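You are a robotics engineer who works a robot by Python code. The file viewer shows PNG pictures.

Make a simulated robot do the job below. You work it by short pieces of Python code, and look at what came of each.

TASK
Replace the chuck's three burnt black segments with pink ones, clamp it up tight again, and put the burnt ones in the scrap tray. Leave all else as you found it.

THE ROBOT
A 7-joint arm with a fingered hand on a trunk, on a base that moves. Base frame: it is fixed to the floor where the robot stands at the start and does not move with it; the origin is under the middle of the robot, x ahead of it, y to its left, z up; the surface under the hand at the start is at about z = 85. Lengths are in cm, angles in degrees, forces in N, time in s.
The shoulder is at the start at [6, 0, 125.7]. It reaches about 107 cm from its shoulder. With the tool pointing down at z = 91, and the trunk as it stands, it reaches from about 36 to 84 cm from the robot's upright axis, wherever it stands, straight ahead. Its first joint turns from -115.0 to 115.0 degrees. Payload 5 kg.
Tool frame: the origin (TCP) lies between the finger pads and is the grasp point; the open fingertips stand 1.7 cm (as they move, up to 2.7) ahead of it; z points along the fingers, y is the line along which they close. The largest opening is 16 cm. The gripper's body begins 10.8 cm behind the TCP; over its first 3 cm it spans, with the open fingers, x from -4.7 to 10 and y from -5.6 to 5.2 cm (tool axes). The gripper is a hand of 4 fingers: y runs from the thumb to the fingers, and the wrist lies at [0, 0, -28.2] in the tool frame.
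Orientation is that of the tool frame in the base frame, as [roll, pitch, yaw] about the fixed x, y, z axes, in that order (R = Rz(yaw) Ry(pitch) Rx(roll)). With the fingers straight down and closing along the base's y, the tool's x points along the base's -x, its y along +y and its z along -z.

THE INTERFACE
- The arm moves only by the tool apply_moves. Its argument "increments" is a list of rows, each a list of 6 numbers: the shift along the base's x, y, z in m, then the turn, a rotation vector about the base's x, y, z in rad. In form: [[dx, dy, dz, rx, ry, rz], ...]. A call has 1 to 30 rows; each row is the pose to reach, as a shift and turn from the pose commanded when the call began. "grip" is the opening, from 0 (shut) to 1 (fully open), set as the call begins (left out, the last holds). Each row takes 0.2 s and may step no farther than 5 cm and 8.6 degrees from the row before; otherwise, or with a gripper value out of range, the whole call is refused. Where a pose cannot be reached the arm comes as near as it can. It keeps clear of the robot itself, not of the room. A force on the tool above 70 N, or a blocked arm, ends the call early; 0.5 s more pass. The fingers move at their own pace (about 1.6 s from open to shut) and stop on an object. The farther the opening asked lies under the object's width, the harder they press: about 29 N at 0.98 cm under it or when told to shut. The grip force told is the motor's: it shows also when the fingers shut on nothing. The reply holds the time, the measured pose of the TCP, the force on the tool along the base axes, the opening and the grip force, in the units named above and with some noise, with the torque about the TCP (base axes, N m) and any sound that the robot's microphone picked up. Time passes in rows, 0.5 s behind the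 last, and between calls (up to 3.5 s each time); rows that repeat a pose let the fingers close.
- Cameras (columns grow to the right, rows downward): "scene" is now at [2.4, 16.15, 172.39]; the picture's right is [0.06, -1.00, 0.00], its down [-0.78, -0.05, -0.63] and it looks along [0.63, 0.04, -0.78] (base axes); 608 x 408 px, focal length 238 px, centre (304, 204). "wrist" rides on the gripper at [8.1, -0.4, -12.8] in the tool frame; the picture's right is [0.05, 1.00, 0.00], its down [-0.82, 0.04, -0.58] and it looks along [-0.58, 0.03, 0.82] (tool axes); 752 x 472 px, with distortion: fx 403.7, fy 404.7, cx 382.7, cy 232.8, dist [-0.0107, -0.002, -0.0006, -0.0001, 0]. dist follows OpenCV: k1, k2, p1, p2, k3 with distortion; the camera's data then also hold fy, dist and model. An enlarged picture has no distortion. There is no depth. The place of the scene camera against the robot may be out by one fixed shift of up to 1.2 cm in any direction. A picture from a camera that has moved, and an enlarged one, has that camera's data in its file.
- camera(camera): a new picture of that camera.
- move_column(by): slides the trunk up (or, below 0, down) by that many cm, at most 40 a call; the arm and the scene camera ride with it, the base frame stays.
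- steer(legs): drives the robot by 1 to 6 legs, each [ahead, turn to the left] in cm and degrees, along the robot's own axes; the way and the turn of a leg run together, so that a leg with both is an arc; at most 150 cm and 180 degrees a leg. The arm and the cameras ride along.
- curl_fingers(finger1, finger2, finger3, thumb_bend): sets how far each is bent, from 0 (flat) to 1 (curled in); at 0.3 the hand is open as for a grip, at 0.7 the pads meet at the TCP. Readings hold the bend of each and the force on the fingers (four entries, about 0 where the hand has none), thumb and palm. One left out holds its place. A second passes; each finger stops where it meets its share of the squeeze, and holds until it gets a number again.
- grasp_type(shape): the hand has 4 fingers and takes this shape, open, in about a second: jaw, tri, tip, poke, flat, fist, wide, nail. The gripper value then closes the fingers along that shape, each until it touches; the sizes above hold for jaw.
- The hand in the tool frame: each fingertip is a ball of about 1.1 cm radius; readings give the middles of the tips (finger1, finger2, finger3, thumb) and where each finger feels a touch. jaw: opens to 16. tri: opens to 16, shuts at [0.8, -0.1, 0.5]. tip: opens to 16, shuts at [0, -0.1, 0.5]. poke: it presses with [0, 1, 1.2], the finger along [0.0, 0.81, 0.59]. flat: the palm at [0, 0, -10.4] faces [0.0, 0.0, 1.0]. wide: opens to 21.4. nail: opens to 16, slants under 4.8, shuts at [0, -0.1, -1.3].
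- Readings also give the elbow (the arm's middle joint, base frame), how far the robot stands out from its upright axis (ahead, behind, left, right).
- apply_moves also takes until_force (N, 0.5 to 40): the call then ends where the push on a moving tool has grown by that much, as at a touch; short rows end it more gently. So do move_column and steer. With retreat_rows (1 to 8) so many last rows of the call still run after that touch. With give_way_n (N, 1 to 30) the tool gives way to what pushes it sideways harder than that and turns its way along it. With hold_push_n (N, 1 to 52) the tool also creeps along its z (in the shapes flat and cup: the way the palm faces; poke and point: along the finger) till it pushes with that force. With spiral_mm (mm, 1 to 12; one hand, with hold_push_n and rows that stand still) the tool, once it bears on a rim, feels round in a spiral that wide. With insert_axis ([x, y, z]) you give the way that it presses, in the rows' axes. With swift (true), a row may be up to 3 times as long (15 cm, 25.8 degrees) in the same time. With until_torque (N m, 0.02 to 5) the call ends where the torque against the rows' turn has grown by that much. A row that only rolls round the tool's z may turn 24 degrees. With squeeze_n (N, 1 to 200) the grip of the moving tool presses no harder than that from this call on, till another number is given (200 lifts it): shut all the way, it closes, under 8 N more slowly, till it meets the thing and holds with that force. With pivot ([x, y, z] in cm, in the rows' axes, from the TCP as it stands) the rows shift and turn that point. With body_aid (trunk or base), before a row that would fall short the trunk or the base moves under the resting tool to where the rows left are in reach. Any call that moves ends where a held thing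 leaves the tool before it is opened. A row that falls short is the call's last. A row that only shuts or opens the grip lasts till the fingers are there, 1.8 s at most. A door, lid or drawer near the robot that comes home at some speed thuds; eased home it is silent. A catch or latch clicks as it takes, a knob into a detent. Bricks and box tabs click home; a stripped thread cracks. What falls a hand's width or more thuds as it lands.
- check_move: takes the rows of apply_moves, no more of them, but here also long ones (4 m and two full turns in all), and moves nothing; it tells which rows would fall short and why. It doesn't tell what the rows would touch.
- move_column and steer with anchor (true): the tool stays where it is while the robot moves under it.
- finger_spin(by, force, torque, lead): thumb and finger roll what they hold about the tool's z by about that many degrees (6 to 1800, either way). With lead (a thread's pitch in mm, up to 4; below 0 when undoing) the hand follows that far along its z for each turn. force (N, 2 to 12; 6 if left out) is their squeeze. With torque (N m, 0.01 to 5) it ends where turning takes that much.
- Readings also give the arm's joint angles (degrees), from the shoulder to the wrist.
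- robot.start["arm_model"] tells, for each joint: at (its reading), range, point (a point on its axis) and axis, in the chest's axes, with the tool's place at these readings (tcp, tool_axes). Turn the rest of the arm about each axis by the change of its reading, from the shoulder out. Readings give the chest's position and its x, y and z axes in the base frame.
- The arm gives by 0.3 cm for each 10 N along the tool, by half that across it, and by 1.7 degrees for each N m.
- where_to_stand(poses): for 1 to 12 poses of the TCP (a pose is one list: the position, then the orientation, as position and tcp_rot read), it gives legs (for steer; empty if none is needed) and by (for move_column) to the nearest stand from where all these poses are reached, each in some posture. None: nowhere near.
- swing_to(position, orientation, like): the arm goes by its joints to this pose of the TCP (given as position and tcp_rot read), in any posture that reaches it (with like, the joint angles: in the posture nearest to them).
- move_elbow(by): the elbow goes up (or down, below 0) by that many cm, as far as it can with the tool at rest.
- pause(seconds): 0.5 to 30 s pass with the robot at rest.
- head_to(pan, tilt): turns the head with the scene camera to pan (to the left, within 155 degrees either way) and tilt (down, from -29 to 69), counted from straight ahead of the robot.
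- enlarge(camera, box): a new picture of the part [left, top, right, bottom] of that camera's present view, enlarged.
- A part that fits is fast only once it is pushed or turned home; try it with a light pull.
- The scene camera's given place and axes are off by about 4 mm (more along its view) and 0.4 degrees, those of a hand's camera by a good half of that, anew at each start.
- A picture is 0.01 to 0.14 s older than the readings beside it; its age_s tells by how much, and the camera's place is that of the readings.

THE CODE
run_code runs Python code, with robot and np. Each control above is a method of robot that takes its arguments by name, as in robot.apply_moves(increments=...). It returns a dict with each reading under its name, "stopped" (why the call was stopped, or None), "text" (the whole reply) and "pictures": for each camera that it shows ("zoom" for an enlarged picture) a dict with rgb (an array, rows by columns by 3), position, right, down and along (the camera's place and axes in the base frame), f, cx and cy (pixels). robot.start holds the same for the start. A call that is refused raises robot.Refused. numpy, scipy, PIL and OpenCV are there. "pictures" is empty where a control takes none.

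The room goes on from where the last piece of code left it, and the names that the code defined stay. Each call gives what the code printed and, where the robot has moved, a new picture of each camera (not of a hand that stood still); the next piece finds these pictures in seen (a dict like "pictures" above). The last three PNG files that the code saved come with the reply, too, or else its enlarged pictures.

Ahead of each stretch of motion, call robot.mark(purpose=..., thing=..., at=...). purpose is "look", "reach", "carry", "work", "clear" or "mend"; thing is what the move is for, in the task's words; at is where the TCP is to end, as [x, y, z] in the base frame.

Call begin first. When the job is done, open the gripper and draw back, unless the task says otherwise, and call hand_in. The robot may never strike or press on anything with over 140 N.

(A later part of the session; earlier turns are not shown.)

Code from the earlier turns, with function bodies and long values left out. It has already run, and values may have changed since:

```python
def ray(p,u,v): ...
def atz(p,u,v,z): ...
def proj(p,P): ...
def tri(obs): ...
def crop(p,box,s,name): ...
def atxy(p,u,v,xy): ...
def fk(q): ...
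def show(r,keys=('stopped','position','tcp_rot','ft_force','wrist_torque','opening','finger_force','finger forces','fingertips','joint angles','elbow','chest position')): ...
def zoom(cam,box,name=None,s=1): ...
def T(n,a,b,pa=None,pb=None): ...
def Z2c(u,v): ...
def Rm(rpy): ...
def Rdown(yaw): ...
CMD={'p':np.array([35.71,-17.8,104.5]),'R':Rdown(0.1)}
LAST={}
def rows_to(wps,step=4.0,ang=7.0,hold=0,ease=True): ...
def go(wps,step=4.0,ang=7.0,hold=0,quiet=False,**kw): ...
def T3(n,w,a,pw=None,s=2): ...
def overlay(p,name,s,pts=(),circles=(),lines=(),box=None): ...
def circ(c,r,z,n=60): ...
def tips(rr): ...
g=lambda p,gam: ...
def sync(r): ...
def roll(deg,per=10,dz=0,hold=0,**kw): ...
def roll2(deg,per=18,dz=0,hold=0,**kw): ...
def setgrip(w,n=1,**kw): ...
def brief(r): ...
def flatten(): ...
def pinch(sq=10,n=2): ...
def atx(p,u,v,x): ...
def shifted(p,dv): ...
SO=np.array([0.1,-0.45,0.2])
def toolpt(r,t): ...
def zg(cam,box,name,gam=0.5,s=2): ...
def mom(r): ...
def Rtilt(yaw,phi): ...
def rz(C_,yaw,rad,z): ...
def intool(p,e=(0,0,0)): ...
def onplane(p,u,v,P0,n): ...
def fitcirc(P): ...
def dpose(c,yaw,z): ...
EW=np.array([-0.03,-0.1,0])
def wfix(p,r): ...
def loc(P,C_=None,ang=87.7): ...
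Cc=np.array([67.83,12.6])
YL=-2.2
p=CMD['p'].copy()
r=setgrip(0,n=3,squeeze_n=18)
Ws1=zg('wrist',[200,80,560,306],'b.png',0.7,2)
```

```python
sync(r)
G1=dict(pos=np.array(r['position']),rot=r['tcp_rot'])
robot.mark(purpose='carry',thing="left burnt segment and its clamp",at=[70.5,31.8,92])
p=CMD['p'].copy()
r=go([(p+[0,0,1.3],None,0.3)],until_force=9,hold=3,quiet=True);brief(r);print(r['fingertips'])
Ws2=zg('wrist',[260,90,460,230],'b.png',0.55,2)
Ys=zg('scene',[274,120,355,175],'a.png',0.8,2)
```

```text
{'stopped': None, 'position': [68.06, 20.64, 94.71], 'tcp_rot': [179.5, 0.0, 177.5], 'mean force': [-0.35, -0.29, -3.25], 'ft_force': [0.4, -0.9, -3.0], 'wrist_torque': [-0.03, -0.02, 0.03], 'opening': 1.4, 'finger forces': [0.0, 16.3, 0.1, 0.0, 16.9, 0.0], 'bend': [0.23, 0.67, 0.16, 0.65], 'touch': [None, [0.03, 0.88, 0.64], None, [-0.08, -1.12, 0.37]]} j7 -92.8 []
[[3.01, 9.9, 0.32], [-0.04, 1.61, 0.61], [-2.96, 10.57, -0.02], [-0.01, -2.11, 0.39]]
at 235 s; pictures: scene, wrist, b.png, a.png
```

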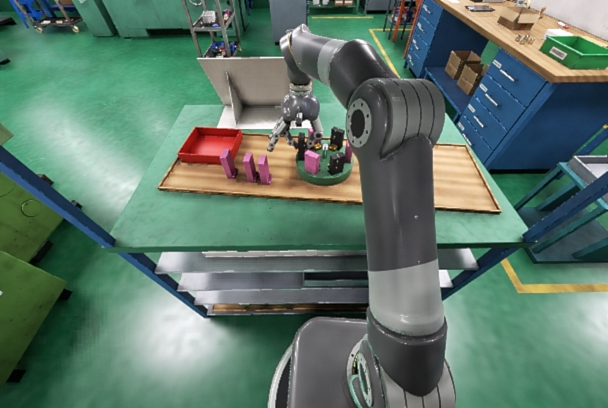

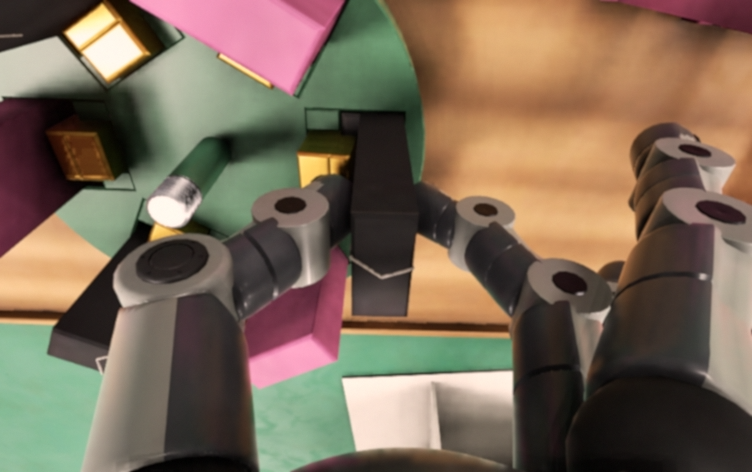

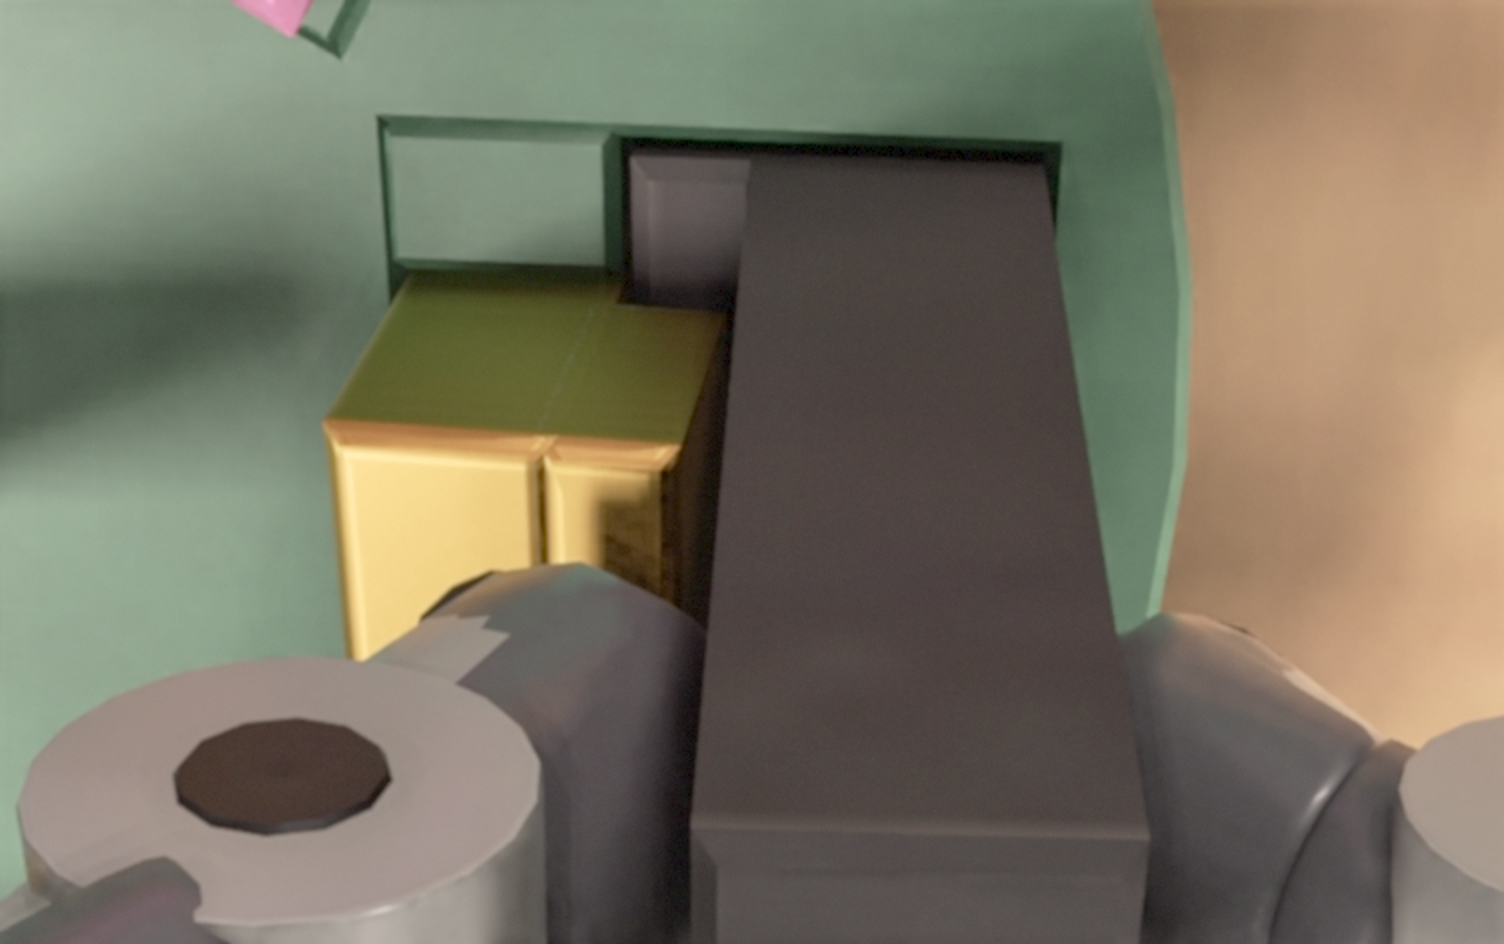

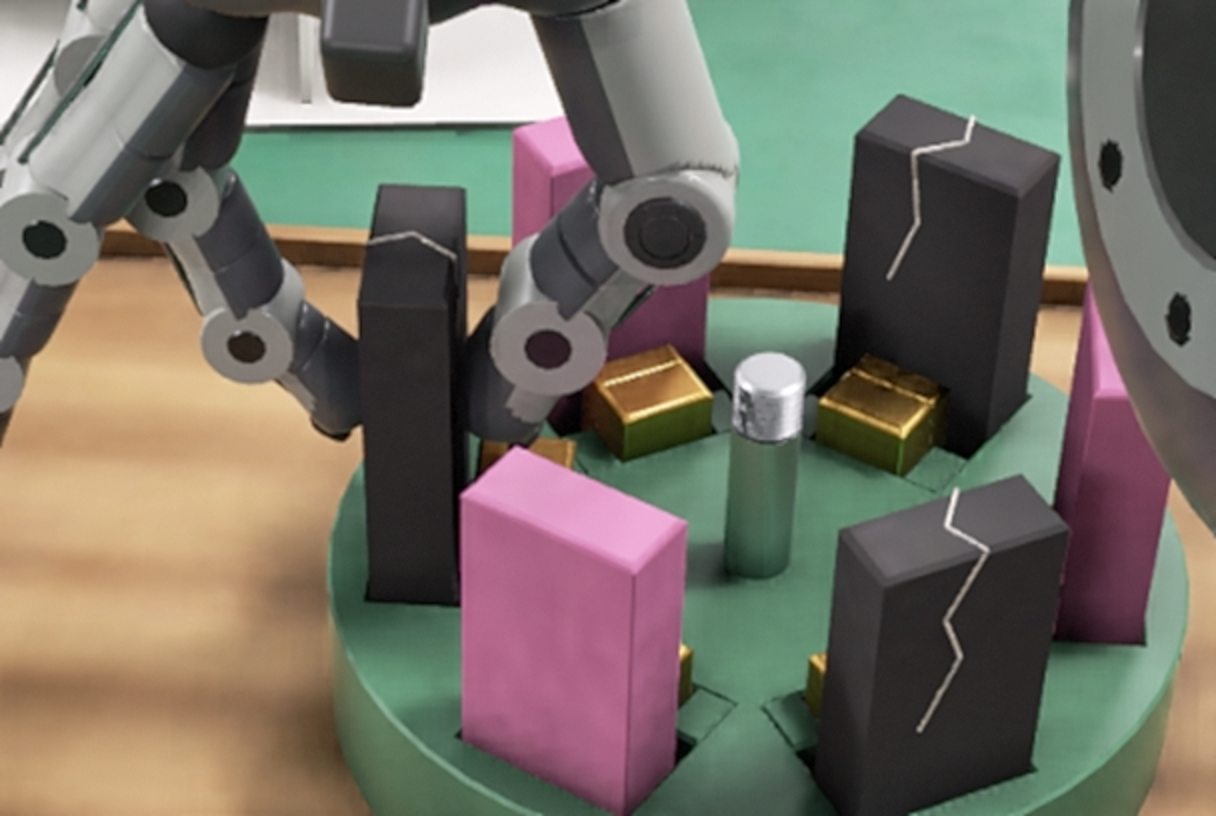

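```python
def ontool(p,u,v,x,s=2): return onplane(intool(p,EW),u/s,v/s,[x,0,0],np.array([1.,0,0]))
def onz(p,u,v,z,s=2): return onplane(intool(p,EW),u/s,v/s,[0,0,z],np.array([0,0,1.]))
print('seg top before',onz(Ws1,635,545,-3.2),onz(Ws1,915,550,-3.2),'after',onz(Ws2,692,825,-3.2),onz(Ws2,1148,833,-3.2))
print('dog top before',onz(Ws1,430,316,2.44),onz(Ws1,650,323,2.44))
xd=onz(Ws1,430,316,2.44)[0]
print('dog top after',ontool(Ws2,326,421,xd),ontool(Ws2,683,443,xd))
print('nose bottom',ontool(Ws2,727,312,xd),ontool(Ws2,617,302,xd))
xs=onz(Ws1,635,545,-3.2)[0]
print('toe',ontool(Ws2,628,153,xs),ontool(Ws2,752,157,xs))
print('pocket',onz(Ws2,378,116,4.97),onz(Ws2,1063,143,4.97),onz(Ws2,622,135,5.05),onz(Ws2,400,262,5.0))
print('pocket before',onz(Ws1,420,166,3.7),onz(Ws1,868,184,3.7))
```

```text
seg top before [ 2.01 -1.04 -3.2 ] [ 2.06  0.84 -3.2 ] after [ 1.94 -1.07 -3.2 ] [ 2.    0.84 -3.2 ]
dog top before [ 0.99 -3.39  2.44] [ 1.02 -1.24  2.44]
dog top after [ 0.99 -3.67  2.71] [ 0.99 -1.49  2.63]
nose bottom [ 0.99 -1.33  4.75] [ 0.99 -2.08  4.83]
toe [ 2.01 -2.    4.85] [ 2.01 -1.19  4.89]
pocket [ 2.13 -3.64  4.97] [2.18 0.86 4.97] [ 2.06 -2.05  5.05] [ 1.13 -3.56  5.  ]
pocket before [ 2.03 -3.62  3.7 ] [2.07 0.88 3.7 ]
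at 235 s; pictures: none, as the robot has not moved
```

```python
def uvec(yaw): return np.array([np.cos(np.radians(90+yaw)),np.sin(np.radians(90+yaw)),0])
def heel2tcp(H,yaw,alpha,hy,hz):
    return np.array(H)-Rtilt(yaw,alpha).apply([0,hy,hz])
def heelpath(H0,yaw,seq,hy,hz,phi0=0,step=1.0):
    """seq: (alpha, dz, dr) of the heel from H0; hand lean = alpha+phi0"""
    return [(heel2tcp(H0+uvec(yaw)*dr+[0,0,dz],yaw,a+phi0,hy,hz),Rtilt(yaw,a+phi0),step) for a,dz,dr in seq]
CMD['R']=Rtilt(YL-0.3,-0.5)
HY,HZ=0.88,6.2
H0=CMD['p']+CMD['R'].apply([0,HY,HZ]);print(H0,loc(H0))
YL1=YL-0.3
seq=[(0,0.25,0),(4,0.4,-0.03),(8,0.55,-0.05),(12,0.75,-0.06),(13,1.2,-0.1),(13,1.35,-0.7),(13,1.35,-1.95)]
r=go(heelpath(H0,YL1,seq,HY,HZ,-0.5,0.7),until_force=6,quiet=True);brief(r)
Ws3=zg('wrist',[240,70,480,240],'b.png',0.55,2)
Ys=zg('scene',[274,115,355,170],'a.png',0.8,2)
```

```text
[68.04 21.39 88.55] [8.79 0.14]
{'stopped': "stopped in row 8: the force on the tool changed by as much as was asked; the commanded pose now lies on the row's line, as far along as the tool got", 'position': [68.1, 21.36, 96.45], 'tcp_rot': [-167.4, 0.0, 177.9], 'ft_force': [0.0, 2.4, 0.1], 'wrist_torque': [0.05, -0.02, -0.01], 'opening': 1.41, 'finger forces': [0.0, 18.4, 0.0, 0.0, 16.3, 0.0], 'bend': [0.23, 0.67, 0.16, 0.65], 'touch': [None, [-0.01, 0.98, 0.62], None, [0.09, -1.12, 0.48]]} j7 -95.9 []
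at 241 s; pictures: scene, wrist, b.png, a.png
```

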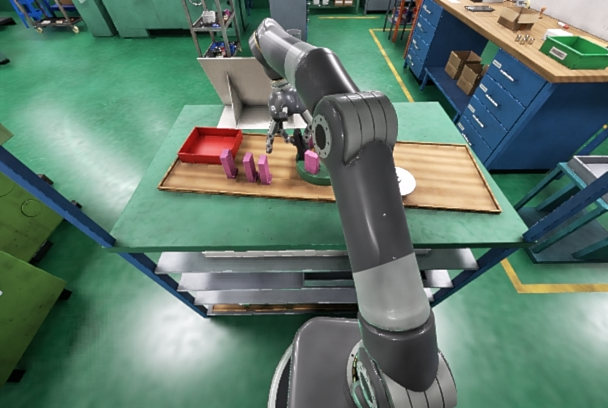

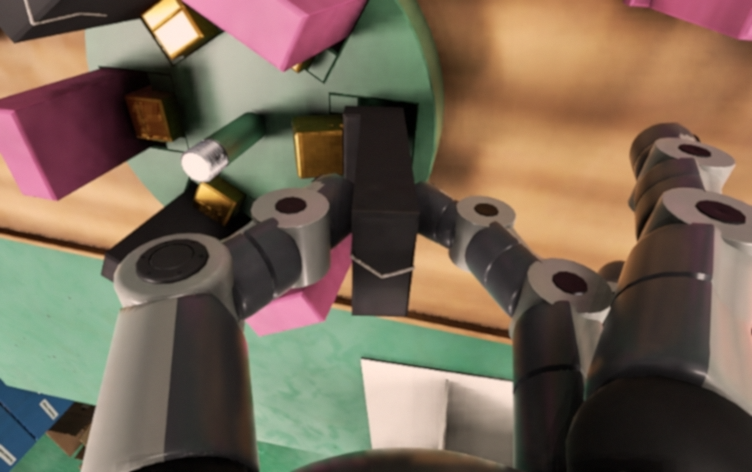

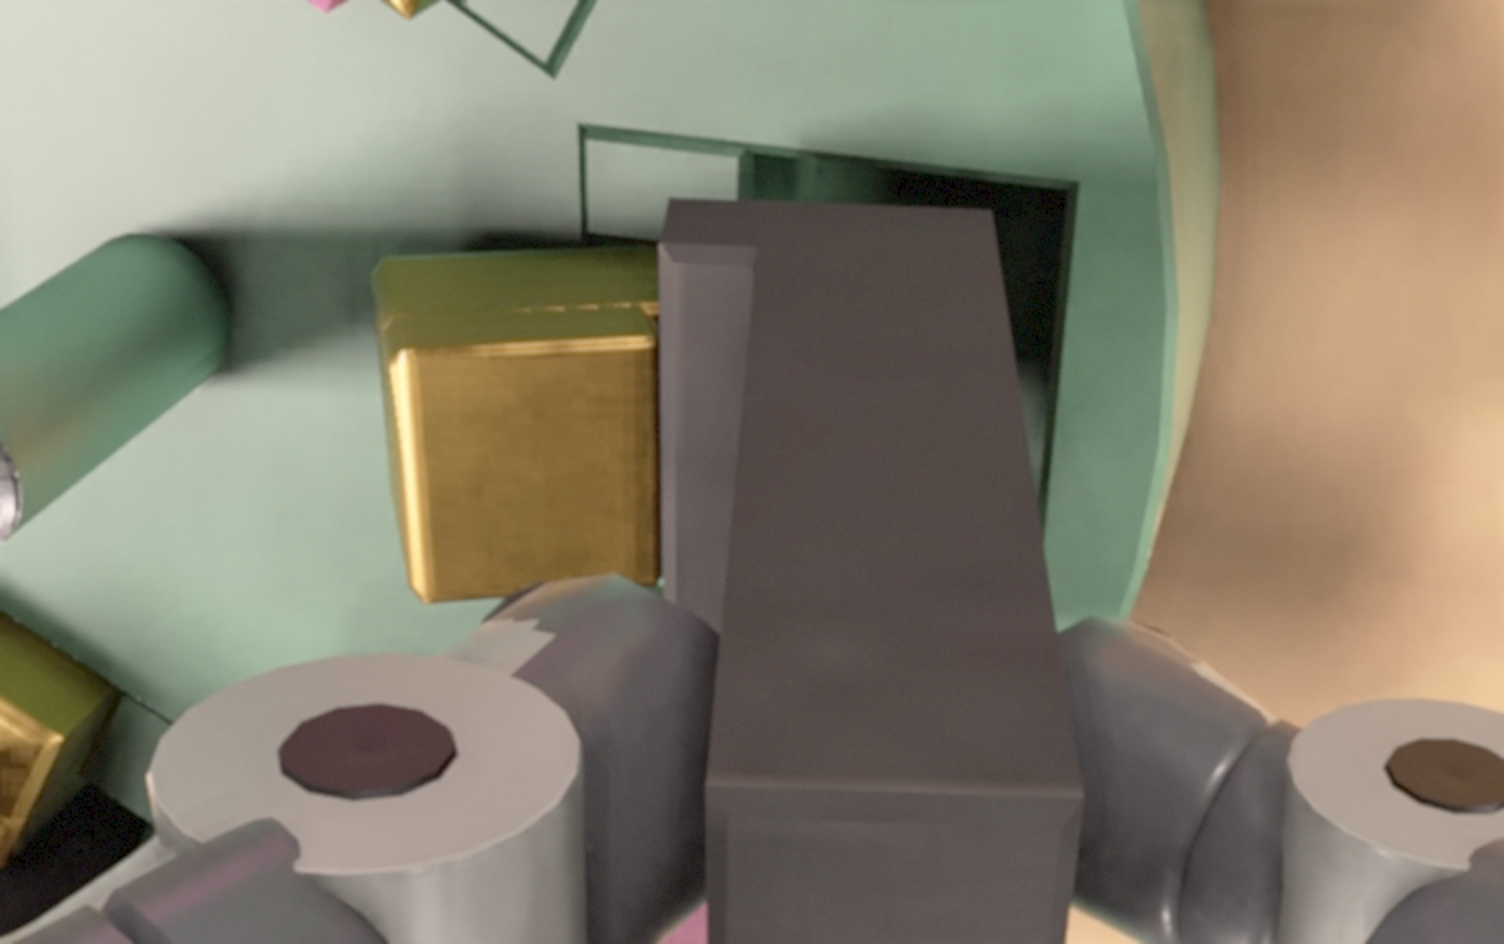

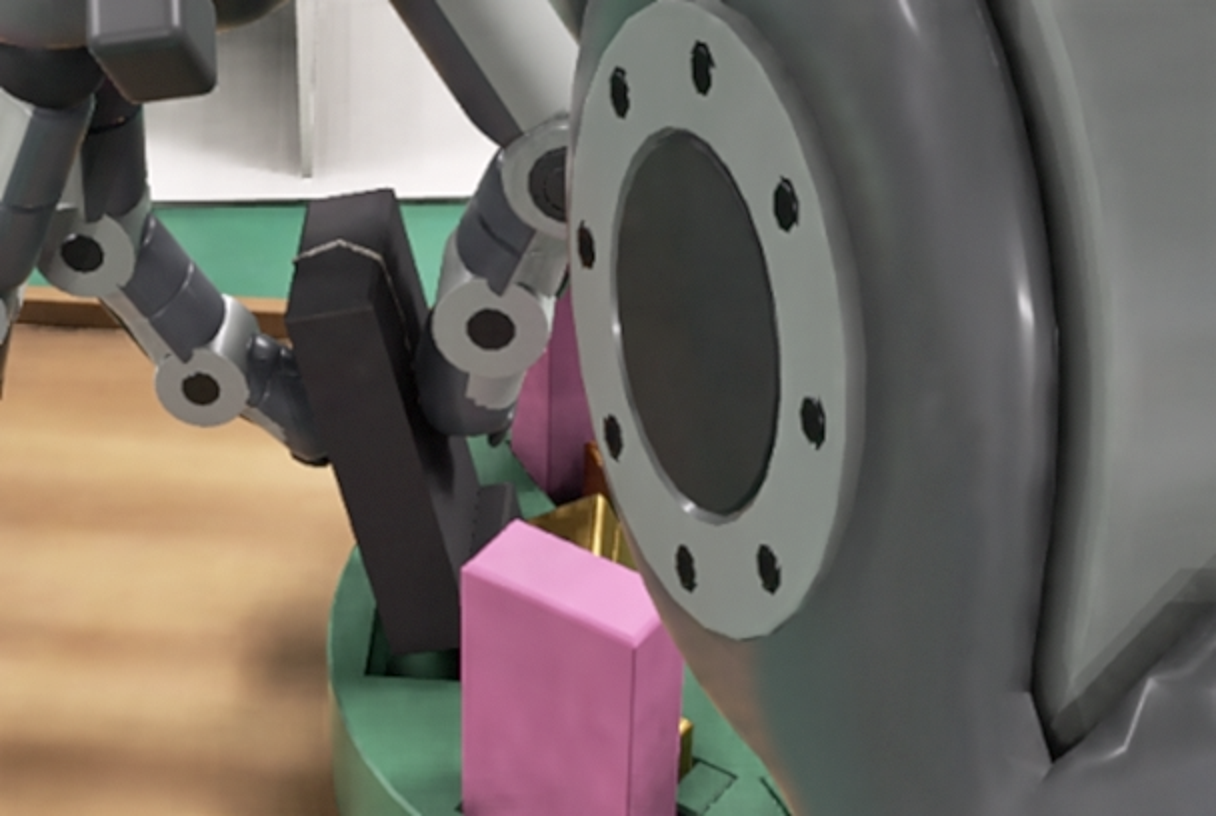

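```python
Rr=Rm(r['tcp_rot']);pr=np.array(r['position'])
def w(P): 
    Q=pr+Rr.apply(P);return np.r_[loc(Q),round(Q[2],2)]
for n,(u,v),x in [('top-inner',(378,260),1.0),('top seam',(386,322),1.0),('nose top',(398,352),1.0),('N',(657,338),1.0),('L corner',(640,305),1.0),('inner face pt',(658,246),1.0),
   ('toe bottom tip',(670,199),2.0),('heel',(992,209),2.0),('toe top tip',(661,243),2.0),('toe root',(756,247),2.0)]:
    print(n,w(ontool(Ws3,u,v,x)))
q=wfix(Ws3,r)
for n,(u,v) in [('pk in',(580,123)),('pk out',(1079,182)),('filler',(752,152)),('filler dog side',(585,236))]:
    P=atz(q,u/2,v/2,89.74);print(n,loc(P))
for n,(u,v),x in [('far nose top',(420,602),-1.4),('far N',(660,583),-1.4)]: print(n,w(ontool(Ws3,u,v,x)))
print(CMD['p'],loc(CMD['p']))
```

```text
top-inner [ 2.8   1.06 90.79]
top seam [ 3.44  1.06 92.15]
nose top [ 3.79  1.06 92.73]
N [ 5.67  1.07 91.71]
L corner [ 5.31  1.07 91.03]
inner face pt [ 5.01  1.07 89.54]
toe bottom tip [ 5.62  2.07 91.17]
heel [ 8.21  2.08 90.41]
toe top tip [ 5.86  2.07 92.23]
toe root [ 6.6   2.07 92.05]
pk in [4.44 2.32]
pk out [8.93 2.35]
filler [6.03 2.26]
filler dog side [4.47 1.31]
far nose top [ 3.73 -1.34 92.52]
far N [ 5.63 -1.33 91.51]
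[68.1  21.36 96.45] [8.76 0.08]
at 241 s; pictures: none, as the robot has not moved
```

```python
print(CMD)
r=robot.camera(camera='wrist'); pw=r['pictures']['wrist']
r2=robot.camera(camera='scene'); ps=r2['pictures']['scene']
from PIL import Image
Image.fromarray(pw['rgb']).save('w.png'); Image.fromarray(ps['rgb']).save('s.png')
print(r['text'])
```

```text
{'p': array([68.1 , 21.36, 96.45]), 'R': Rotation.from_matrix(array([[-1.  ,  0.04, -0.01],
                            [ 0.04,  0.98, -0.22],
                            [ 0.  , -0.22, -0.98]]))}
taken
at 241 s; pictures: w.png, s.png
```

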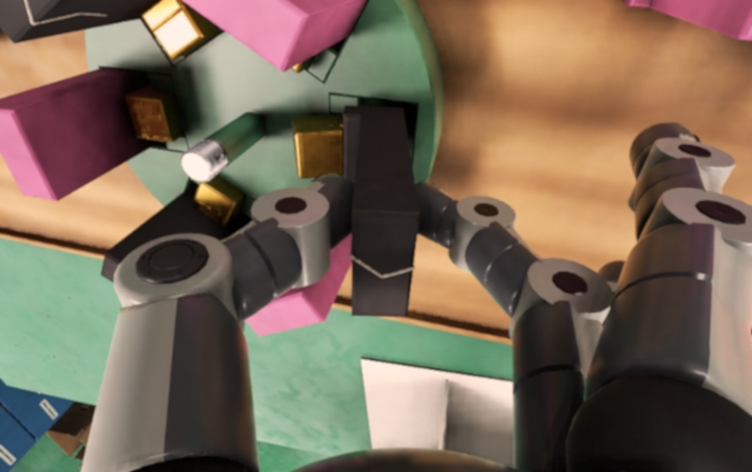

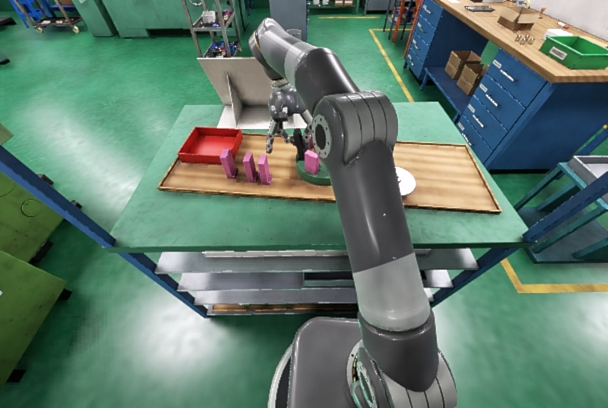

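```python
z1=zg('wrist',[270,70,450,200],'a.png',0.5,1.5)
z2=zg('scene',[270,125,350,195],'b.png',0.6,1.5)
print(LAST['r']['text'])
```

```text
clock: 240.8
position: [68.1, 21.36, 96.45]
tcp_rot: [-167.4, 0.0, 177.9]
ft_force: [0.0, 2.4, 0.1]
wrist_torque: [0.05, -0.02, -0.01]
opening: 1.41
finger_force: 18.0
shape: tip
bend: [0.23, 0.67, 0.16, 0.65]
finger forces: [0.0, 18.4, 0.0, 0.0, 16.3, 0.0]
fingertips: [[3.01, 9.9, 0.32], [-0.04, 1.61, 0.61], [-2.96, 10.57, -0.02], [-0.01, -2.11, 0.39]]
touch: [-, [-0.01, 0.98, 0.62], -, [0.09, -1.12, 0.48]]
joint angles: [-19.7, 41.6, 8.3, 54.9, -51.8, 109.2, -95.9]
elbow: [32.58, 10.31, 124.29]
joints allow a turn about the tool's z of: [340.0, -80.0]
trunk travel left (down, up): [-58.8, 40.2]
robot x, y, heading: [0.41, 0.02, 0.0]
stands out: [73.4, 30.2, 34.5, 34.5]
chest position: [-0.08, 0.04, 97.88]
chest axes: [[1.0, 0.0, -0.0001], [0.0, 1.0, -0.0003], [0.0001, 0.0003, 1.0]]
head pan, tilt: [3.4, 51.2]
stopped in row 8: the force on the tool changed by as much as was asked; the commanded pose now lies on the row's line, as far along as the tool got
at 241 s; pictures: a.png, b.png
```

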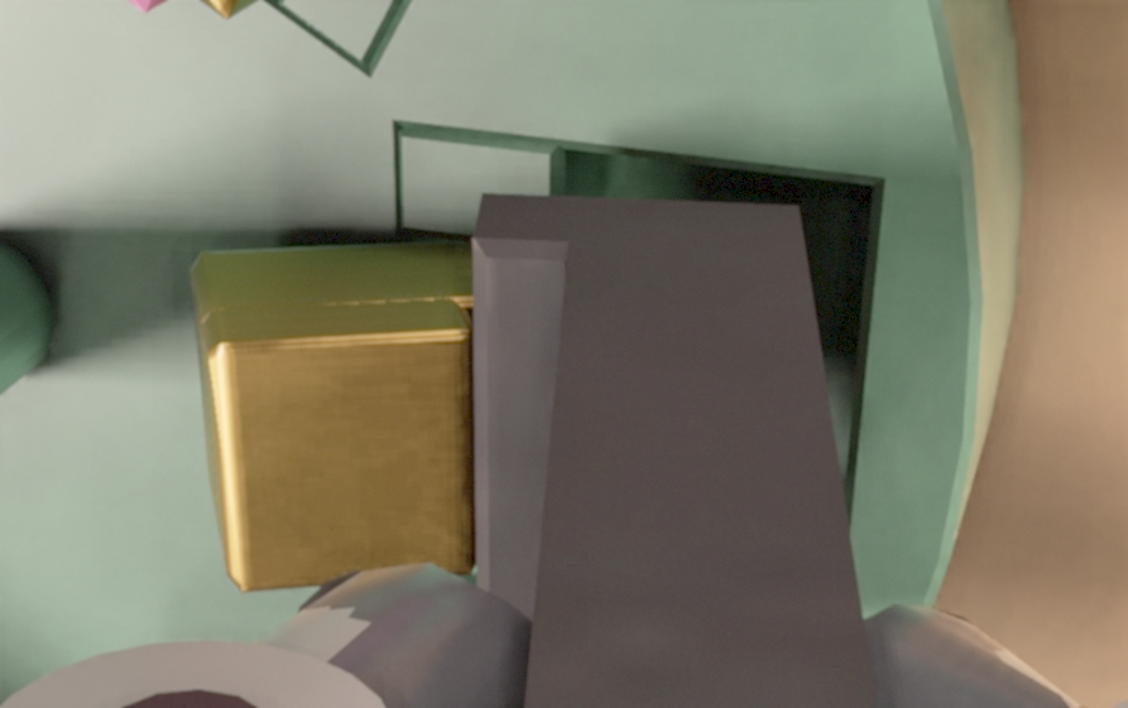

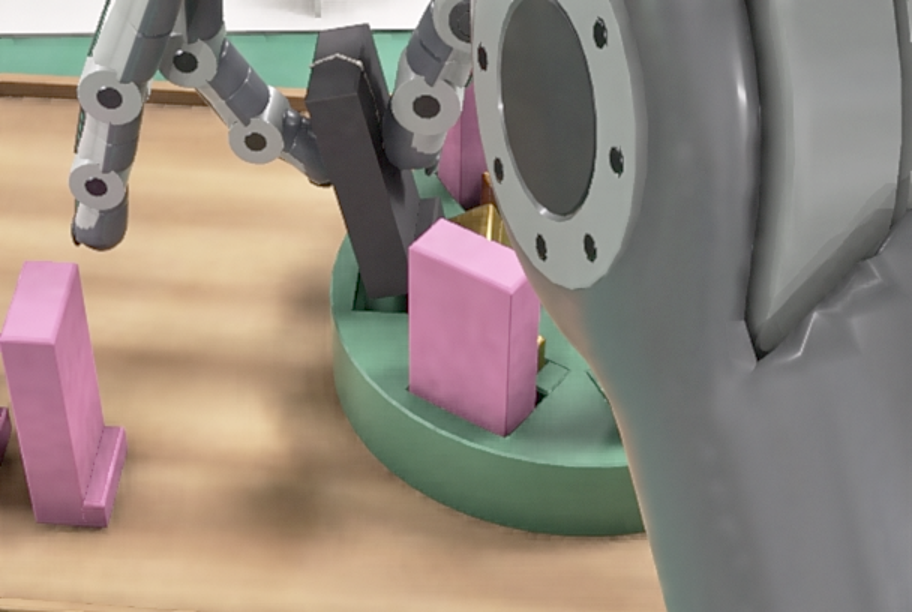

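```python
def Bpose(rB,zB,lean,yaw=YL1,t0=None):
    R=Rtilt(yaw,lean)
    u=uvec(yaw)
    base=np.array([68.1,21.36,0])-u*8.77   # radial line through the present TCP
    B=base+u*rB+[0,0,zB]
    return B-R.apply([0,-1.92,5.84]),R
print(Bpose(5.62,91.17,12.6)[0])
seq=[(6.0,90.95,10),(6.35,90.6,7),(6.65,90.3,4),(6.9,90.15,1)]
wps=[(*Bpose(*s),0.15) for s in seq]
for w in wps: print(w[0])
robot.mark(purpose='mend',thing='tipped brass dog of the left pocket',at=[float(x) for x in wps[-1][0]])
r=go(wps,ang=1.0,hold=1,until_force=4,quiet=True); brief(r)
z1=zg('wrist',[270,70,450,200],'a.png',0.5,1.5)
z2=zg('scene',[270,125,350,195],'b.png',0.6,1.5)
```

```text
[68.1  21.36 96.45]
[68.11 21.49 96.37]
[68.11 21.56 96.16]
[68.11 21.56 95.99]
[68.11 21.51 95.96]
{'stopped': "stopped in row 11: the force on the tool changed by as much as was asked; the commanded pose now lies on the row's line, as far along as the tool got", 'position': [68.25, 21.41, 96.03], 'tcp_rot': [-176.2, -0.1, 177.8], 'ft_force': [-0.9, -2.1, -0.3], 'wrist_torque': [0.0, -0.02, -0.01], 'opening': 1.45, 'finger forces': [0.0, 17.7, 0.0, 0.0, 18.5, 0.0], 'bend': [0.23, 0.67, 0.16, 0.65], 'touch': [None, [0.03, 0.83, 0.58], None, [-0.02, -1.17, 0.4]]} j7 -93.8 []
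at 244 s; pictures: scene, wrist, a.png, b.png
```

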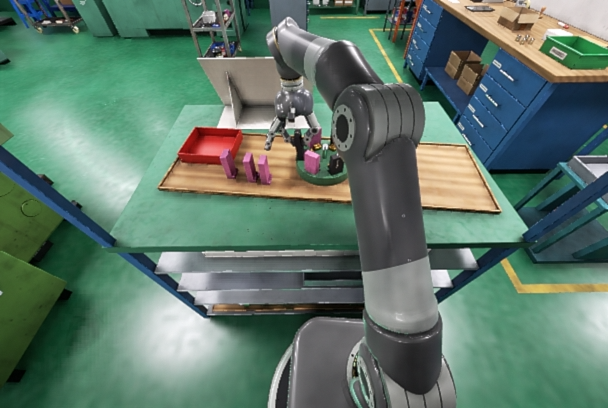

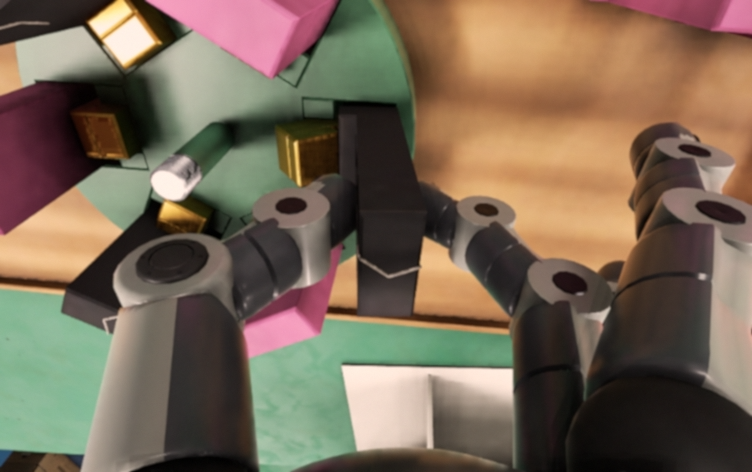

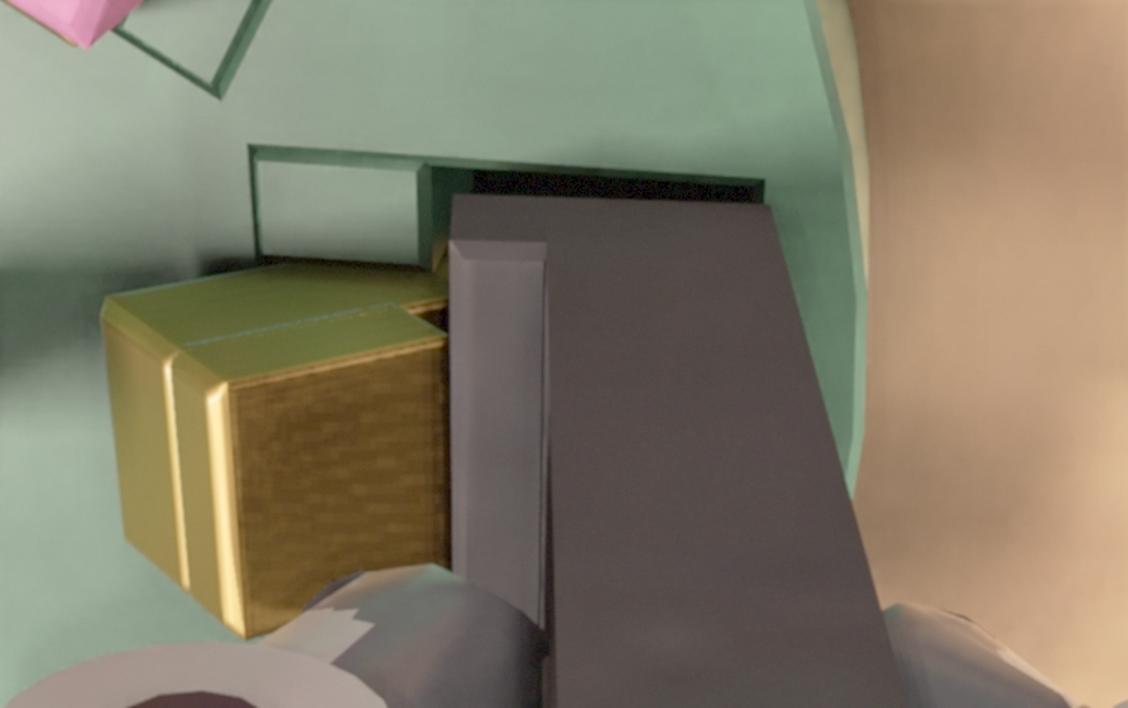

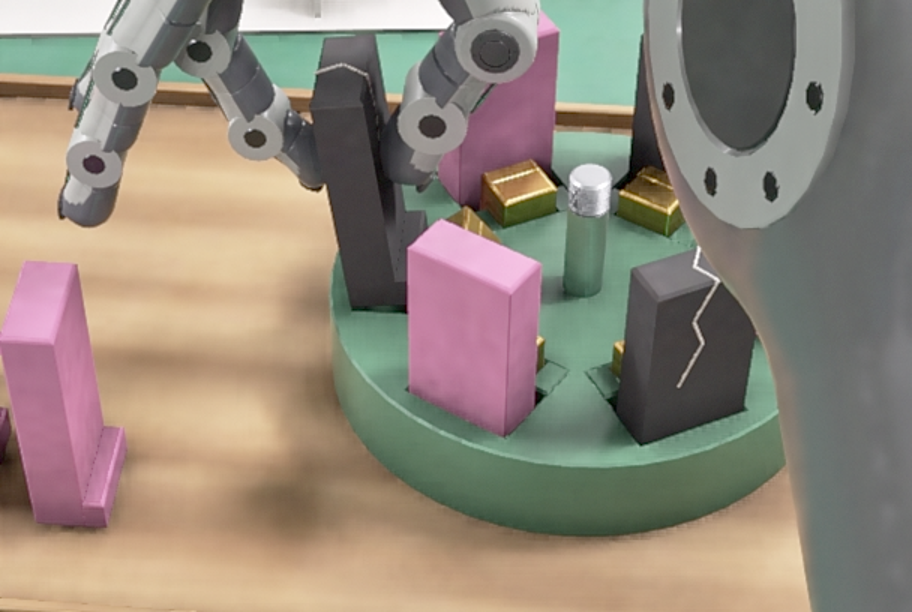

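```python
r=robot.pause(seconds=0.5); brief(r)
z1=zg('wrist',[265,85,415,179],'a.png',0.5,1.5)
print(z1['rgb'].shape)
pz=wfix(z1,r)
tv=np.array([-np.sin(np.radians(87.7)),np.cos(np.radians(87.7)),0])
def side(p,u,v,t,s=1.5):
    P=onplane(p,u/s,v/s,np.array([Cc[0],Cc[1],0])+tv*t,tv); l=loc(P)
    return np.round([l[0],P[2]],2)
```

```text
{'stopped': None, 'position': [68.23, 21.45, 96.01], 'tcp_rot': [-176.7, -0.1, 177.8], 'mean force': [0.05, -0.42, 1.68], 'ft_force': [-0.1, -0.7, 1.0], 'wrist_torque': [-0.1, -0.05, -0.02], 'opening': 1.45, 'finger forces': [0.1, 17.8, 0.0, 0.1, 19.2, 0.0], 'bend': [0.24, 0.67, 0.16, 0.65], 'touch': [None, [-0.05, 0.92, 0.54], None, [0.07, -1.08, 0.36]]} j7 -93.7 []
(472, 752, 3)
at 244 s; pictures: scene, wrist, a.png
```

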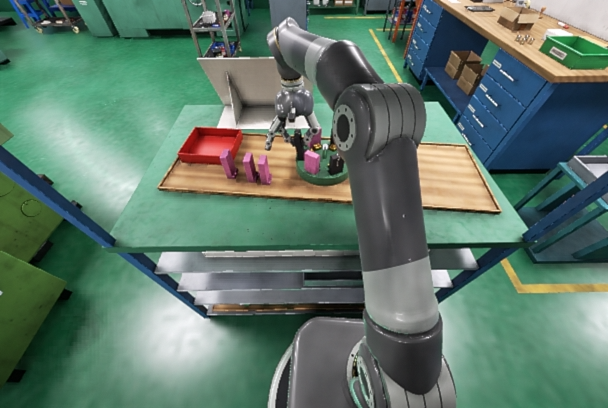

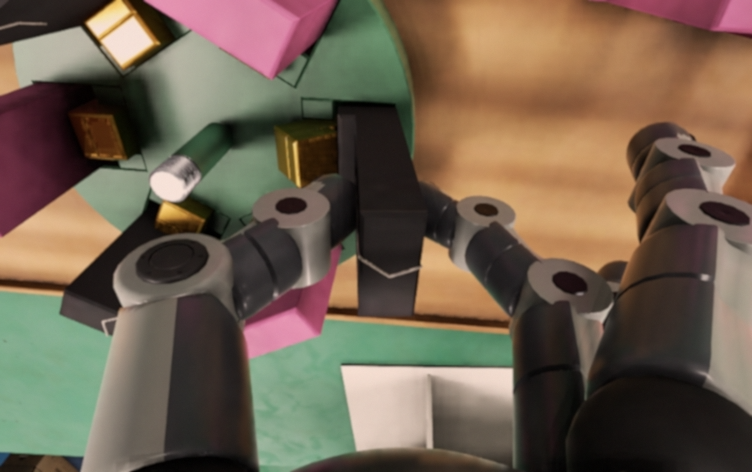

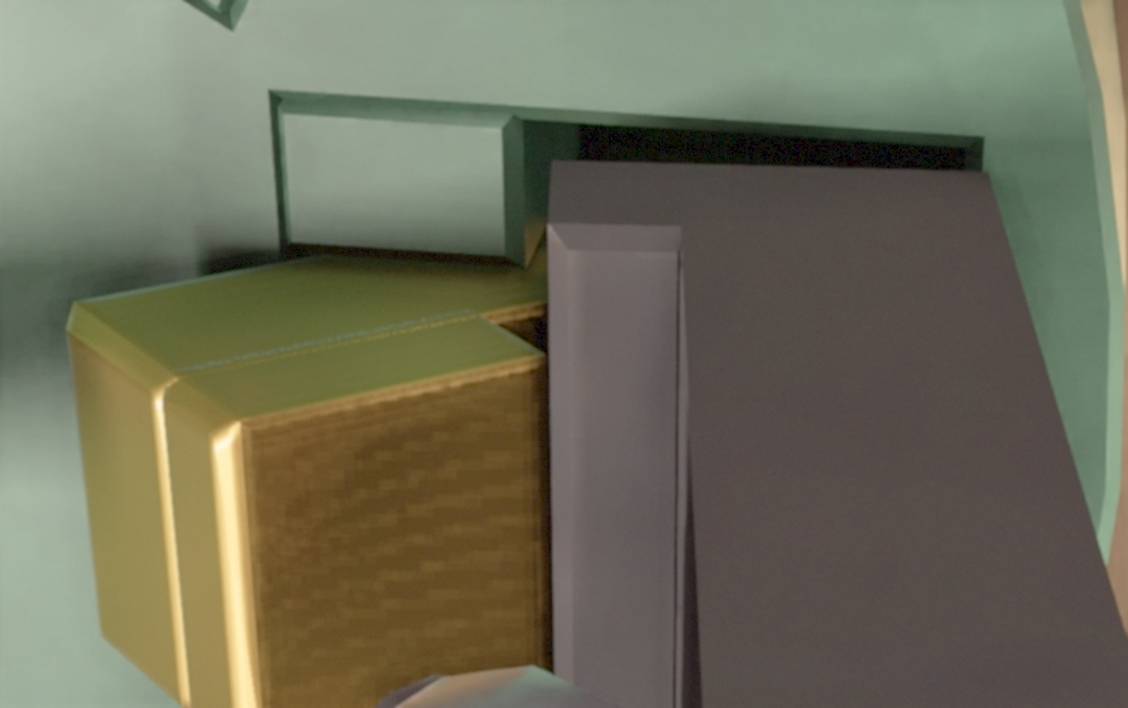

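```python
for n,(u,v) in dict(topinner=(66,305),nosetop=(232,421),N=(546,354),L=(479,315),pivot=(322,256)).items(): print(n,side(pz,u,v,1.06))
for n,(u,v) in dict(toeB=(552,160),toeT=(549,224),Lseg=(681,227),heel=(988,172)).items(): print(n,side(pz,u,v,2.0),side(pz,u,v,1.9))
for n,(u,v) in dict(c1=(270,91),c2=(983,137),c3=(524,119)).items(): print(n,loc(atz(pz,u/1.5,v/1.5,89.74)))
```

```text
topinner [ 3.21 90.47]
nosetop [ 4.66 92.1 ]
N [ 6.31 90.71]
L [ 5.79 90.13]
pivot [ 4.59 89.28]
toeB [ 6.23 89.85] [ 6.18 89.55]
toeT [ 6.39 91.03] [ 6.34 90.74]
Lseg [ 7.17 90.92] [ 7.14 90.63]
heel [ 8.98 89.48] [ 8.97 89.17]
c1 [4.43 2.27]
c2 [8.93 2.3 ]
c3 [6.04 2.21]
at 244 s; pictures: none, as the robot has not moved
```

```python
def Bpose(rB,zB,lean,yaw=YL1):
    R=Rtilt(yaw,lean); u=uvec(yaw)
    base=np.array([68.2,21.45,0])-u*8.85
    return base+u*rB+[0,0,zB]-R.apply([0,-2.26,6.04]),R
print(Bpose(6.25,90.1,3.3)[0],CMD['p'])
seq=[(6.25,90.35,0.5),(6.6,90.25,-2),(7.0,90.2,-3)]
wps=[(*Bpose(*s),0.15) for s in seq]
for w in wps: print(w[0])
robot.mark(purpose='mend',thing='tipped brass dog of the left pocket',at=[float(x) for x in wps[-1][0]])
r=go(wps,ang=1.0,hold=1,until_force=5,quiet=True); brief(r)
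z1=zg('wrist',[235,75,415,188],'a.png',0.5,1.5)
z2=zg('scene',[270,125,350,195],'b.png',0.6,1.5)
```

```text
[68.2  21.45 96.  ] [68.25 21.41 96.03]
[68.19 21.16 96.37]
[68.19 21.25 96.37]
[68.2  21.54 96.35]
{'stopped': None, 'position': [68.1, 21.64, 96.02], 'tcp_rot': [179.3, -0.2, 177.8], 'ft_force': [0.2, -0.6, -1.8], 'wrist_torque': [0.04, 0.0, -0.01], 'opening': 1.39, 'finger forces': [0.0, 16.8, 0.0, 0.1, 16.8, 0.0], 'bend': [0.25, 0.67, 0.16, 0.65], 'touch': [None, [-0.02, 0.95, 0.59], None, [0.01, -1.04, 0.44]]} j7 -93.9 []
at 246 s; pictures: scene, wrist, a.png, b.png
```

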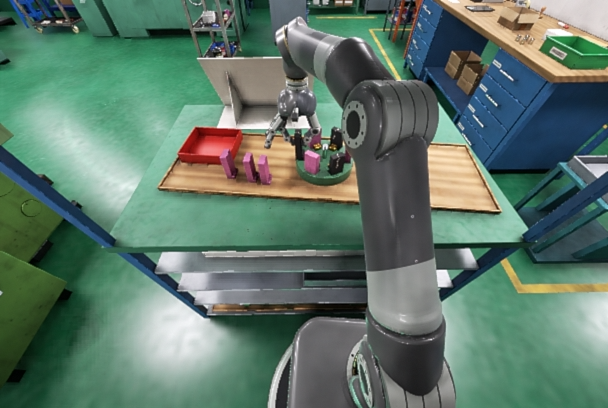

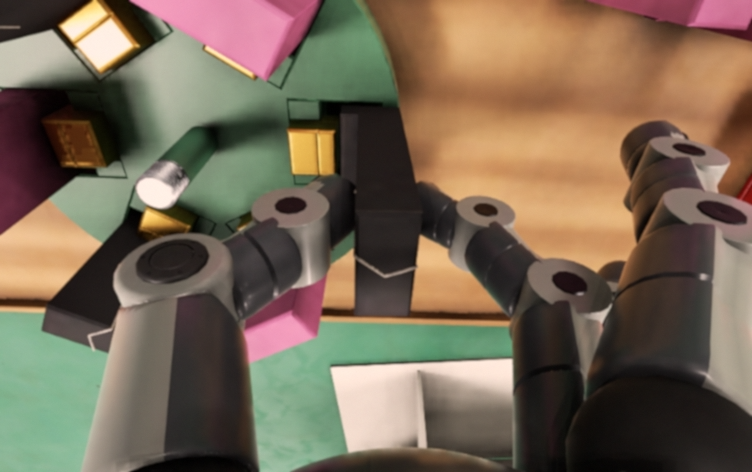

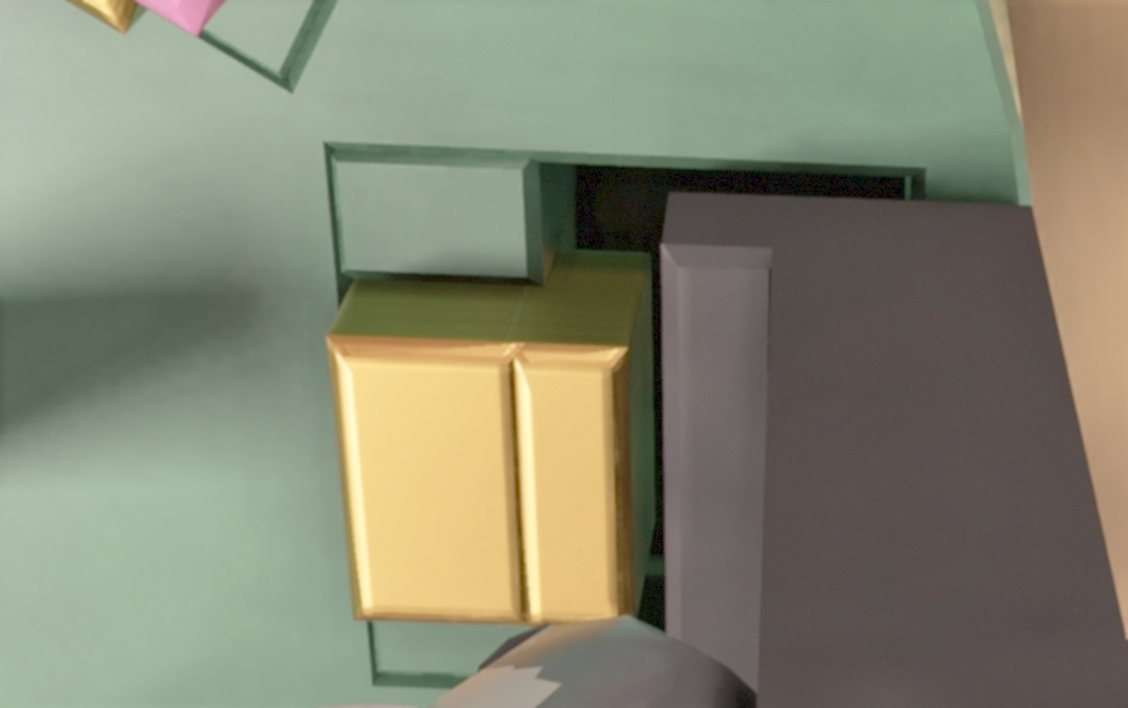

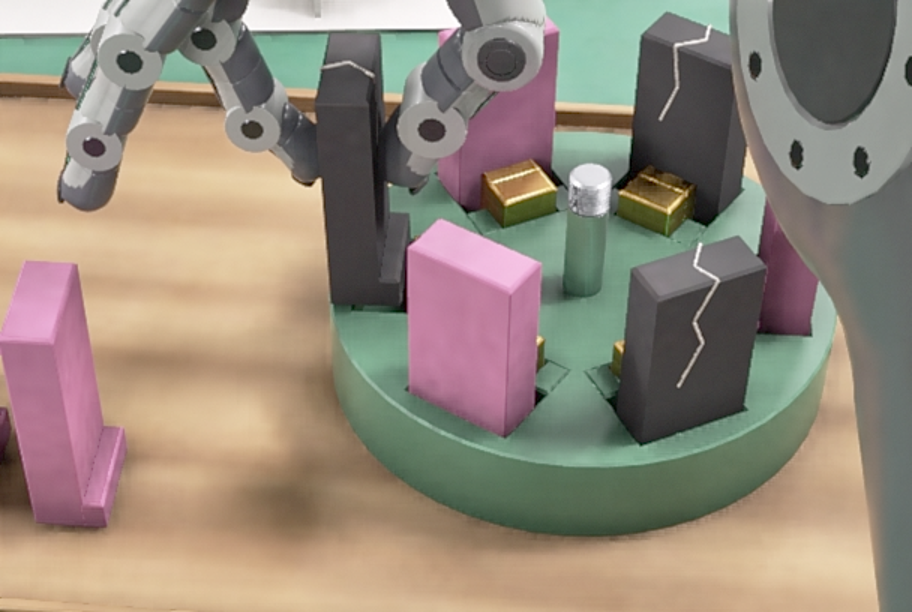

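```python
def go(wps,step=4.0,ang=7.0,hold=0,quiet=False,**kw):
    rows,p,R=rows_to(wps,step,ang,hold)
    r=robot.apply_moves(increments=rows,**kw)
    LAST['r']=r
    if r['stopped'] or 'hold_push_n' in kw or 'give_way_n' in kw:
        CMD['p']=np.array(r['position'])
        turned=max(np.linalg.norm(x[3:]) for x in rows)>1e-3
        CMD['R']=Rm(r['tcp_rot']) if ('give_way_n' in kw or turned) else R
    else:
        CMD['p']=p;CMD['R']=R
    if not quiet: show(r)
    return r
def chk(wps,step=4.0,ang=7.0):
    rows,p,R=rows_to(wps,step,ang,0); print(len(rows),robot.check_move(increments=rows[:30])['text'])
CMD['p']=np.array([68.15,21.6,96.1]);CMD['R']=Rtilt(-2.3,-0.7)
zt=zg('scene',[170,115,290,195],'a.png',0.8,1.5); zts=shifted(zt,SO)
print(zt['rgb'].shape)
wps=[([68.25,23.0,97.5],Rtilt(-2.5,-2),1.0),([68.8,30,99.3],Rtilt(-6,-13),3),([70,42,99],Rtilt(-13,-27)),([71.7,55,96],Rtilt(-20,-38)),([72,58,93.2],Rtilt(-20,-38),2)]
chk(wps)
```

```text
(408, 608, 3)
16 every row is in reach
fingertips at the last pose, as now bent (base frame): [[71.8, 66.4, 98.7], [72.5, 59.5, 93.6], [77.6, 64.8, 99.7], [71.5, 56.7, 91.5]]
at 246 s; pictures: scene, wrist, a.png
```

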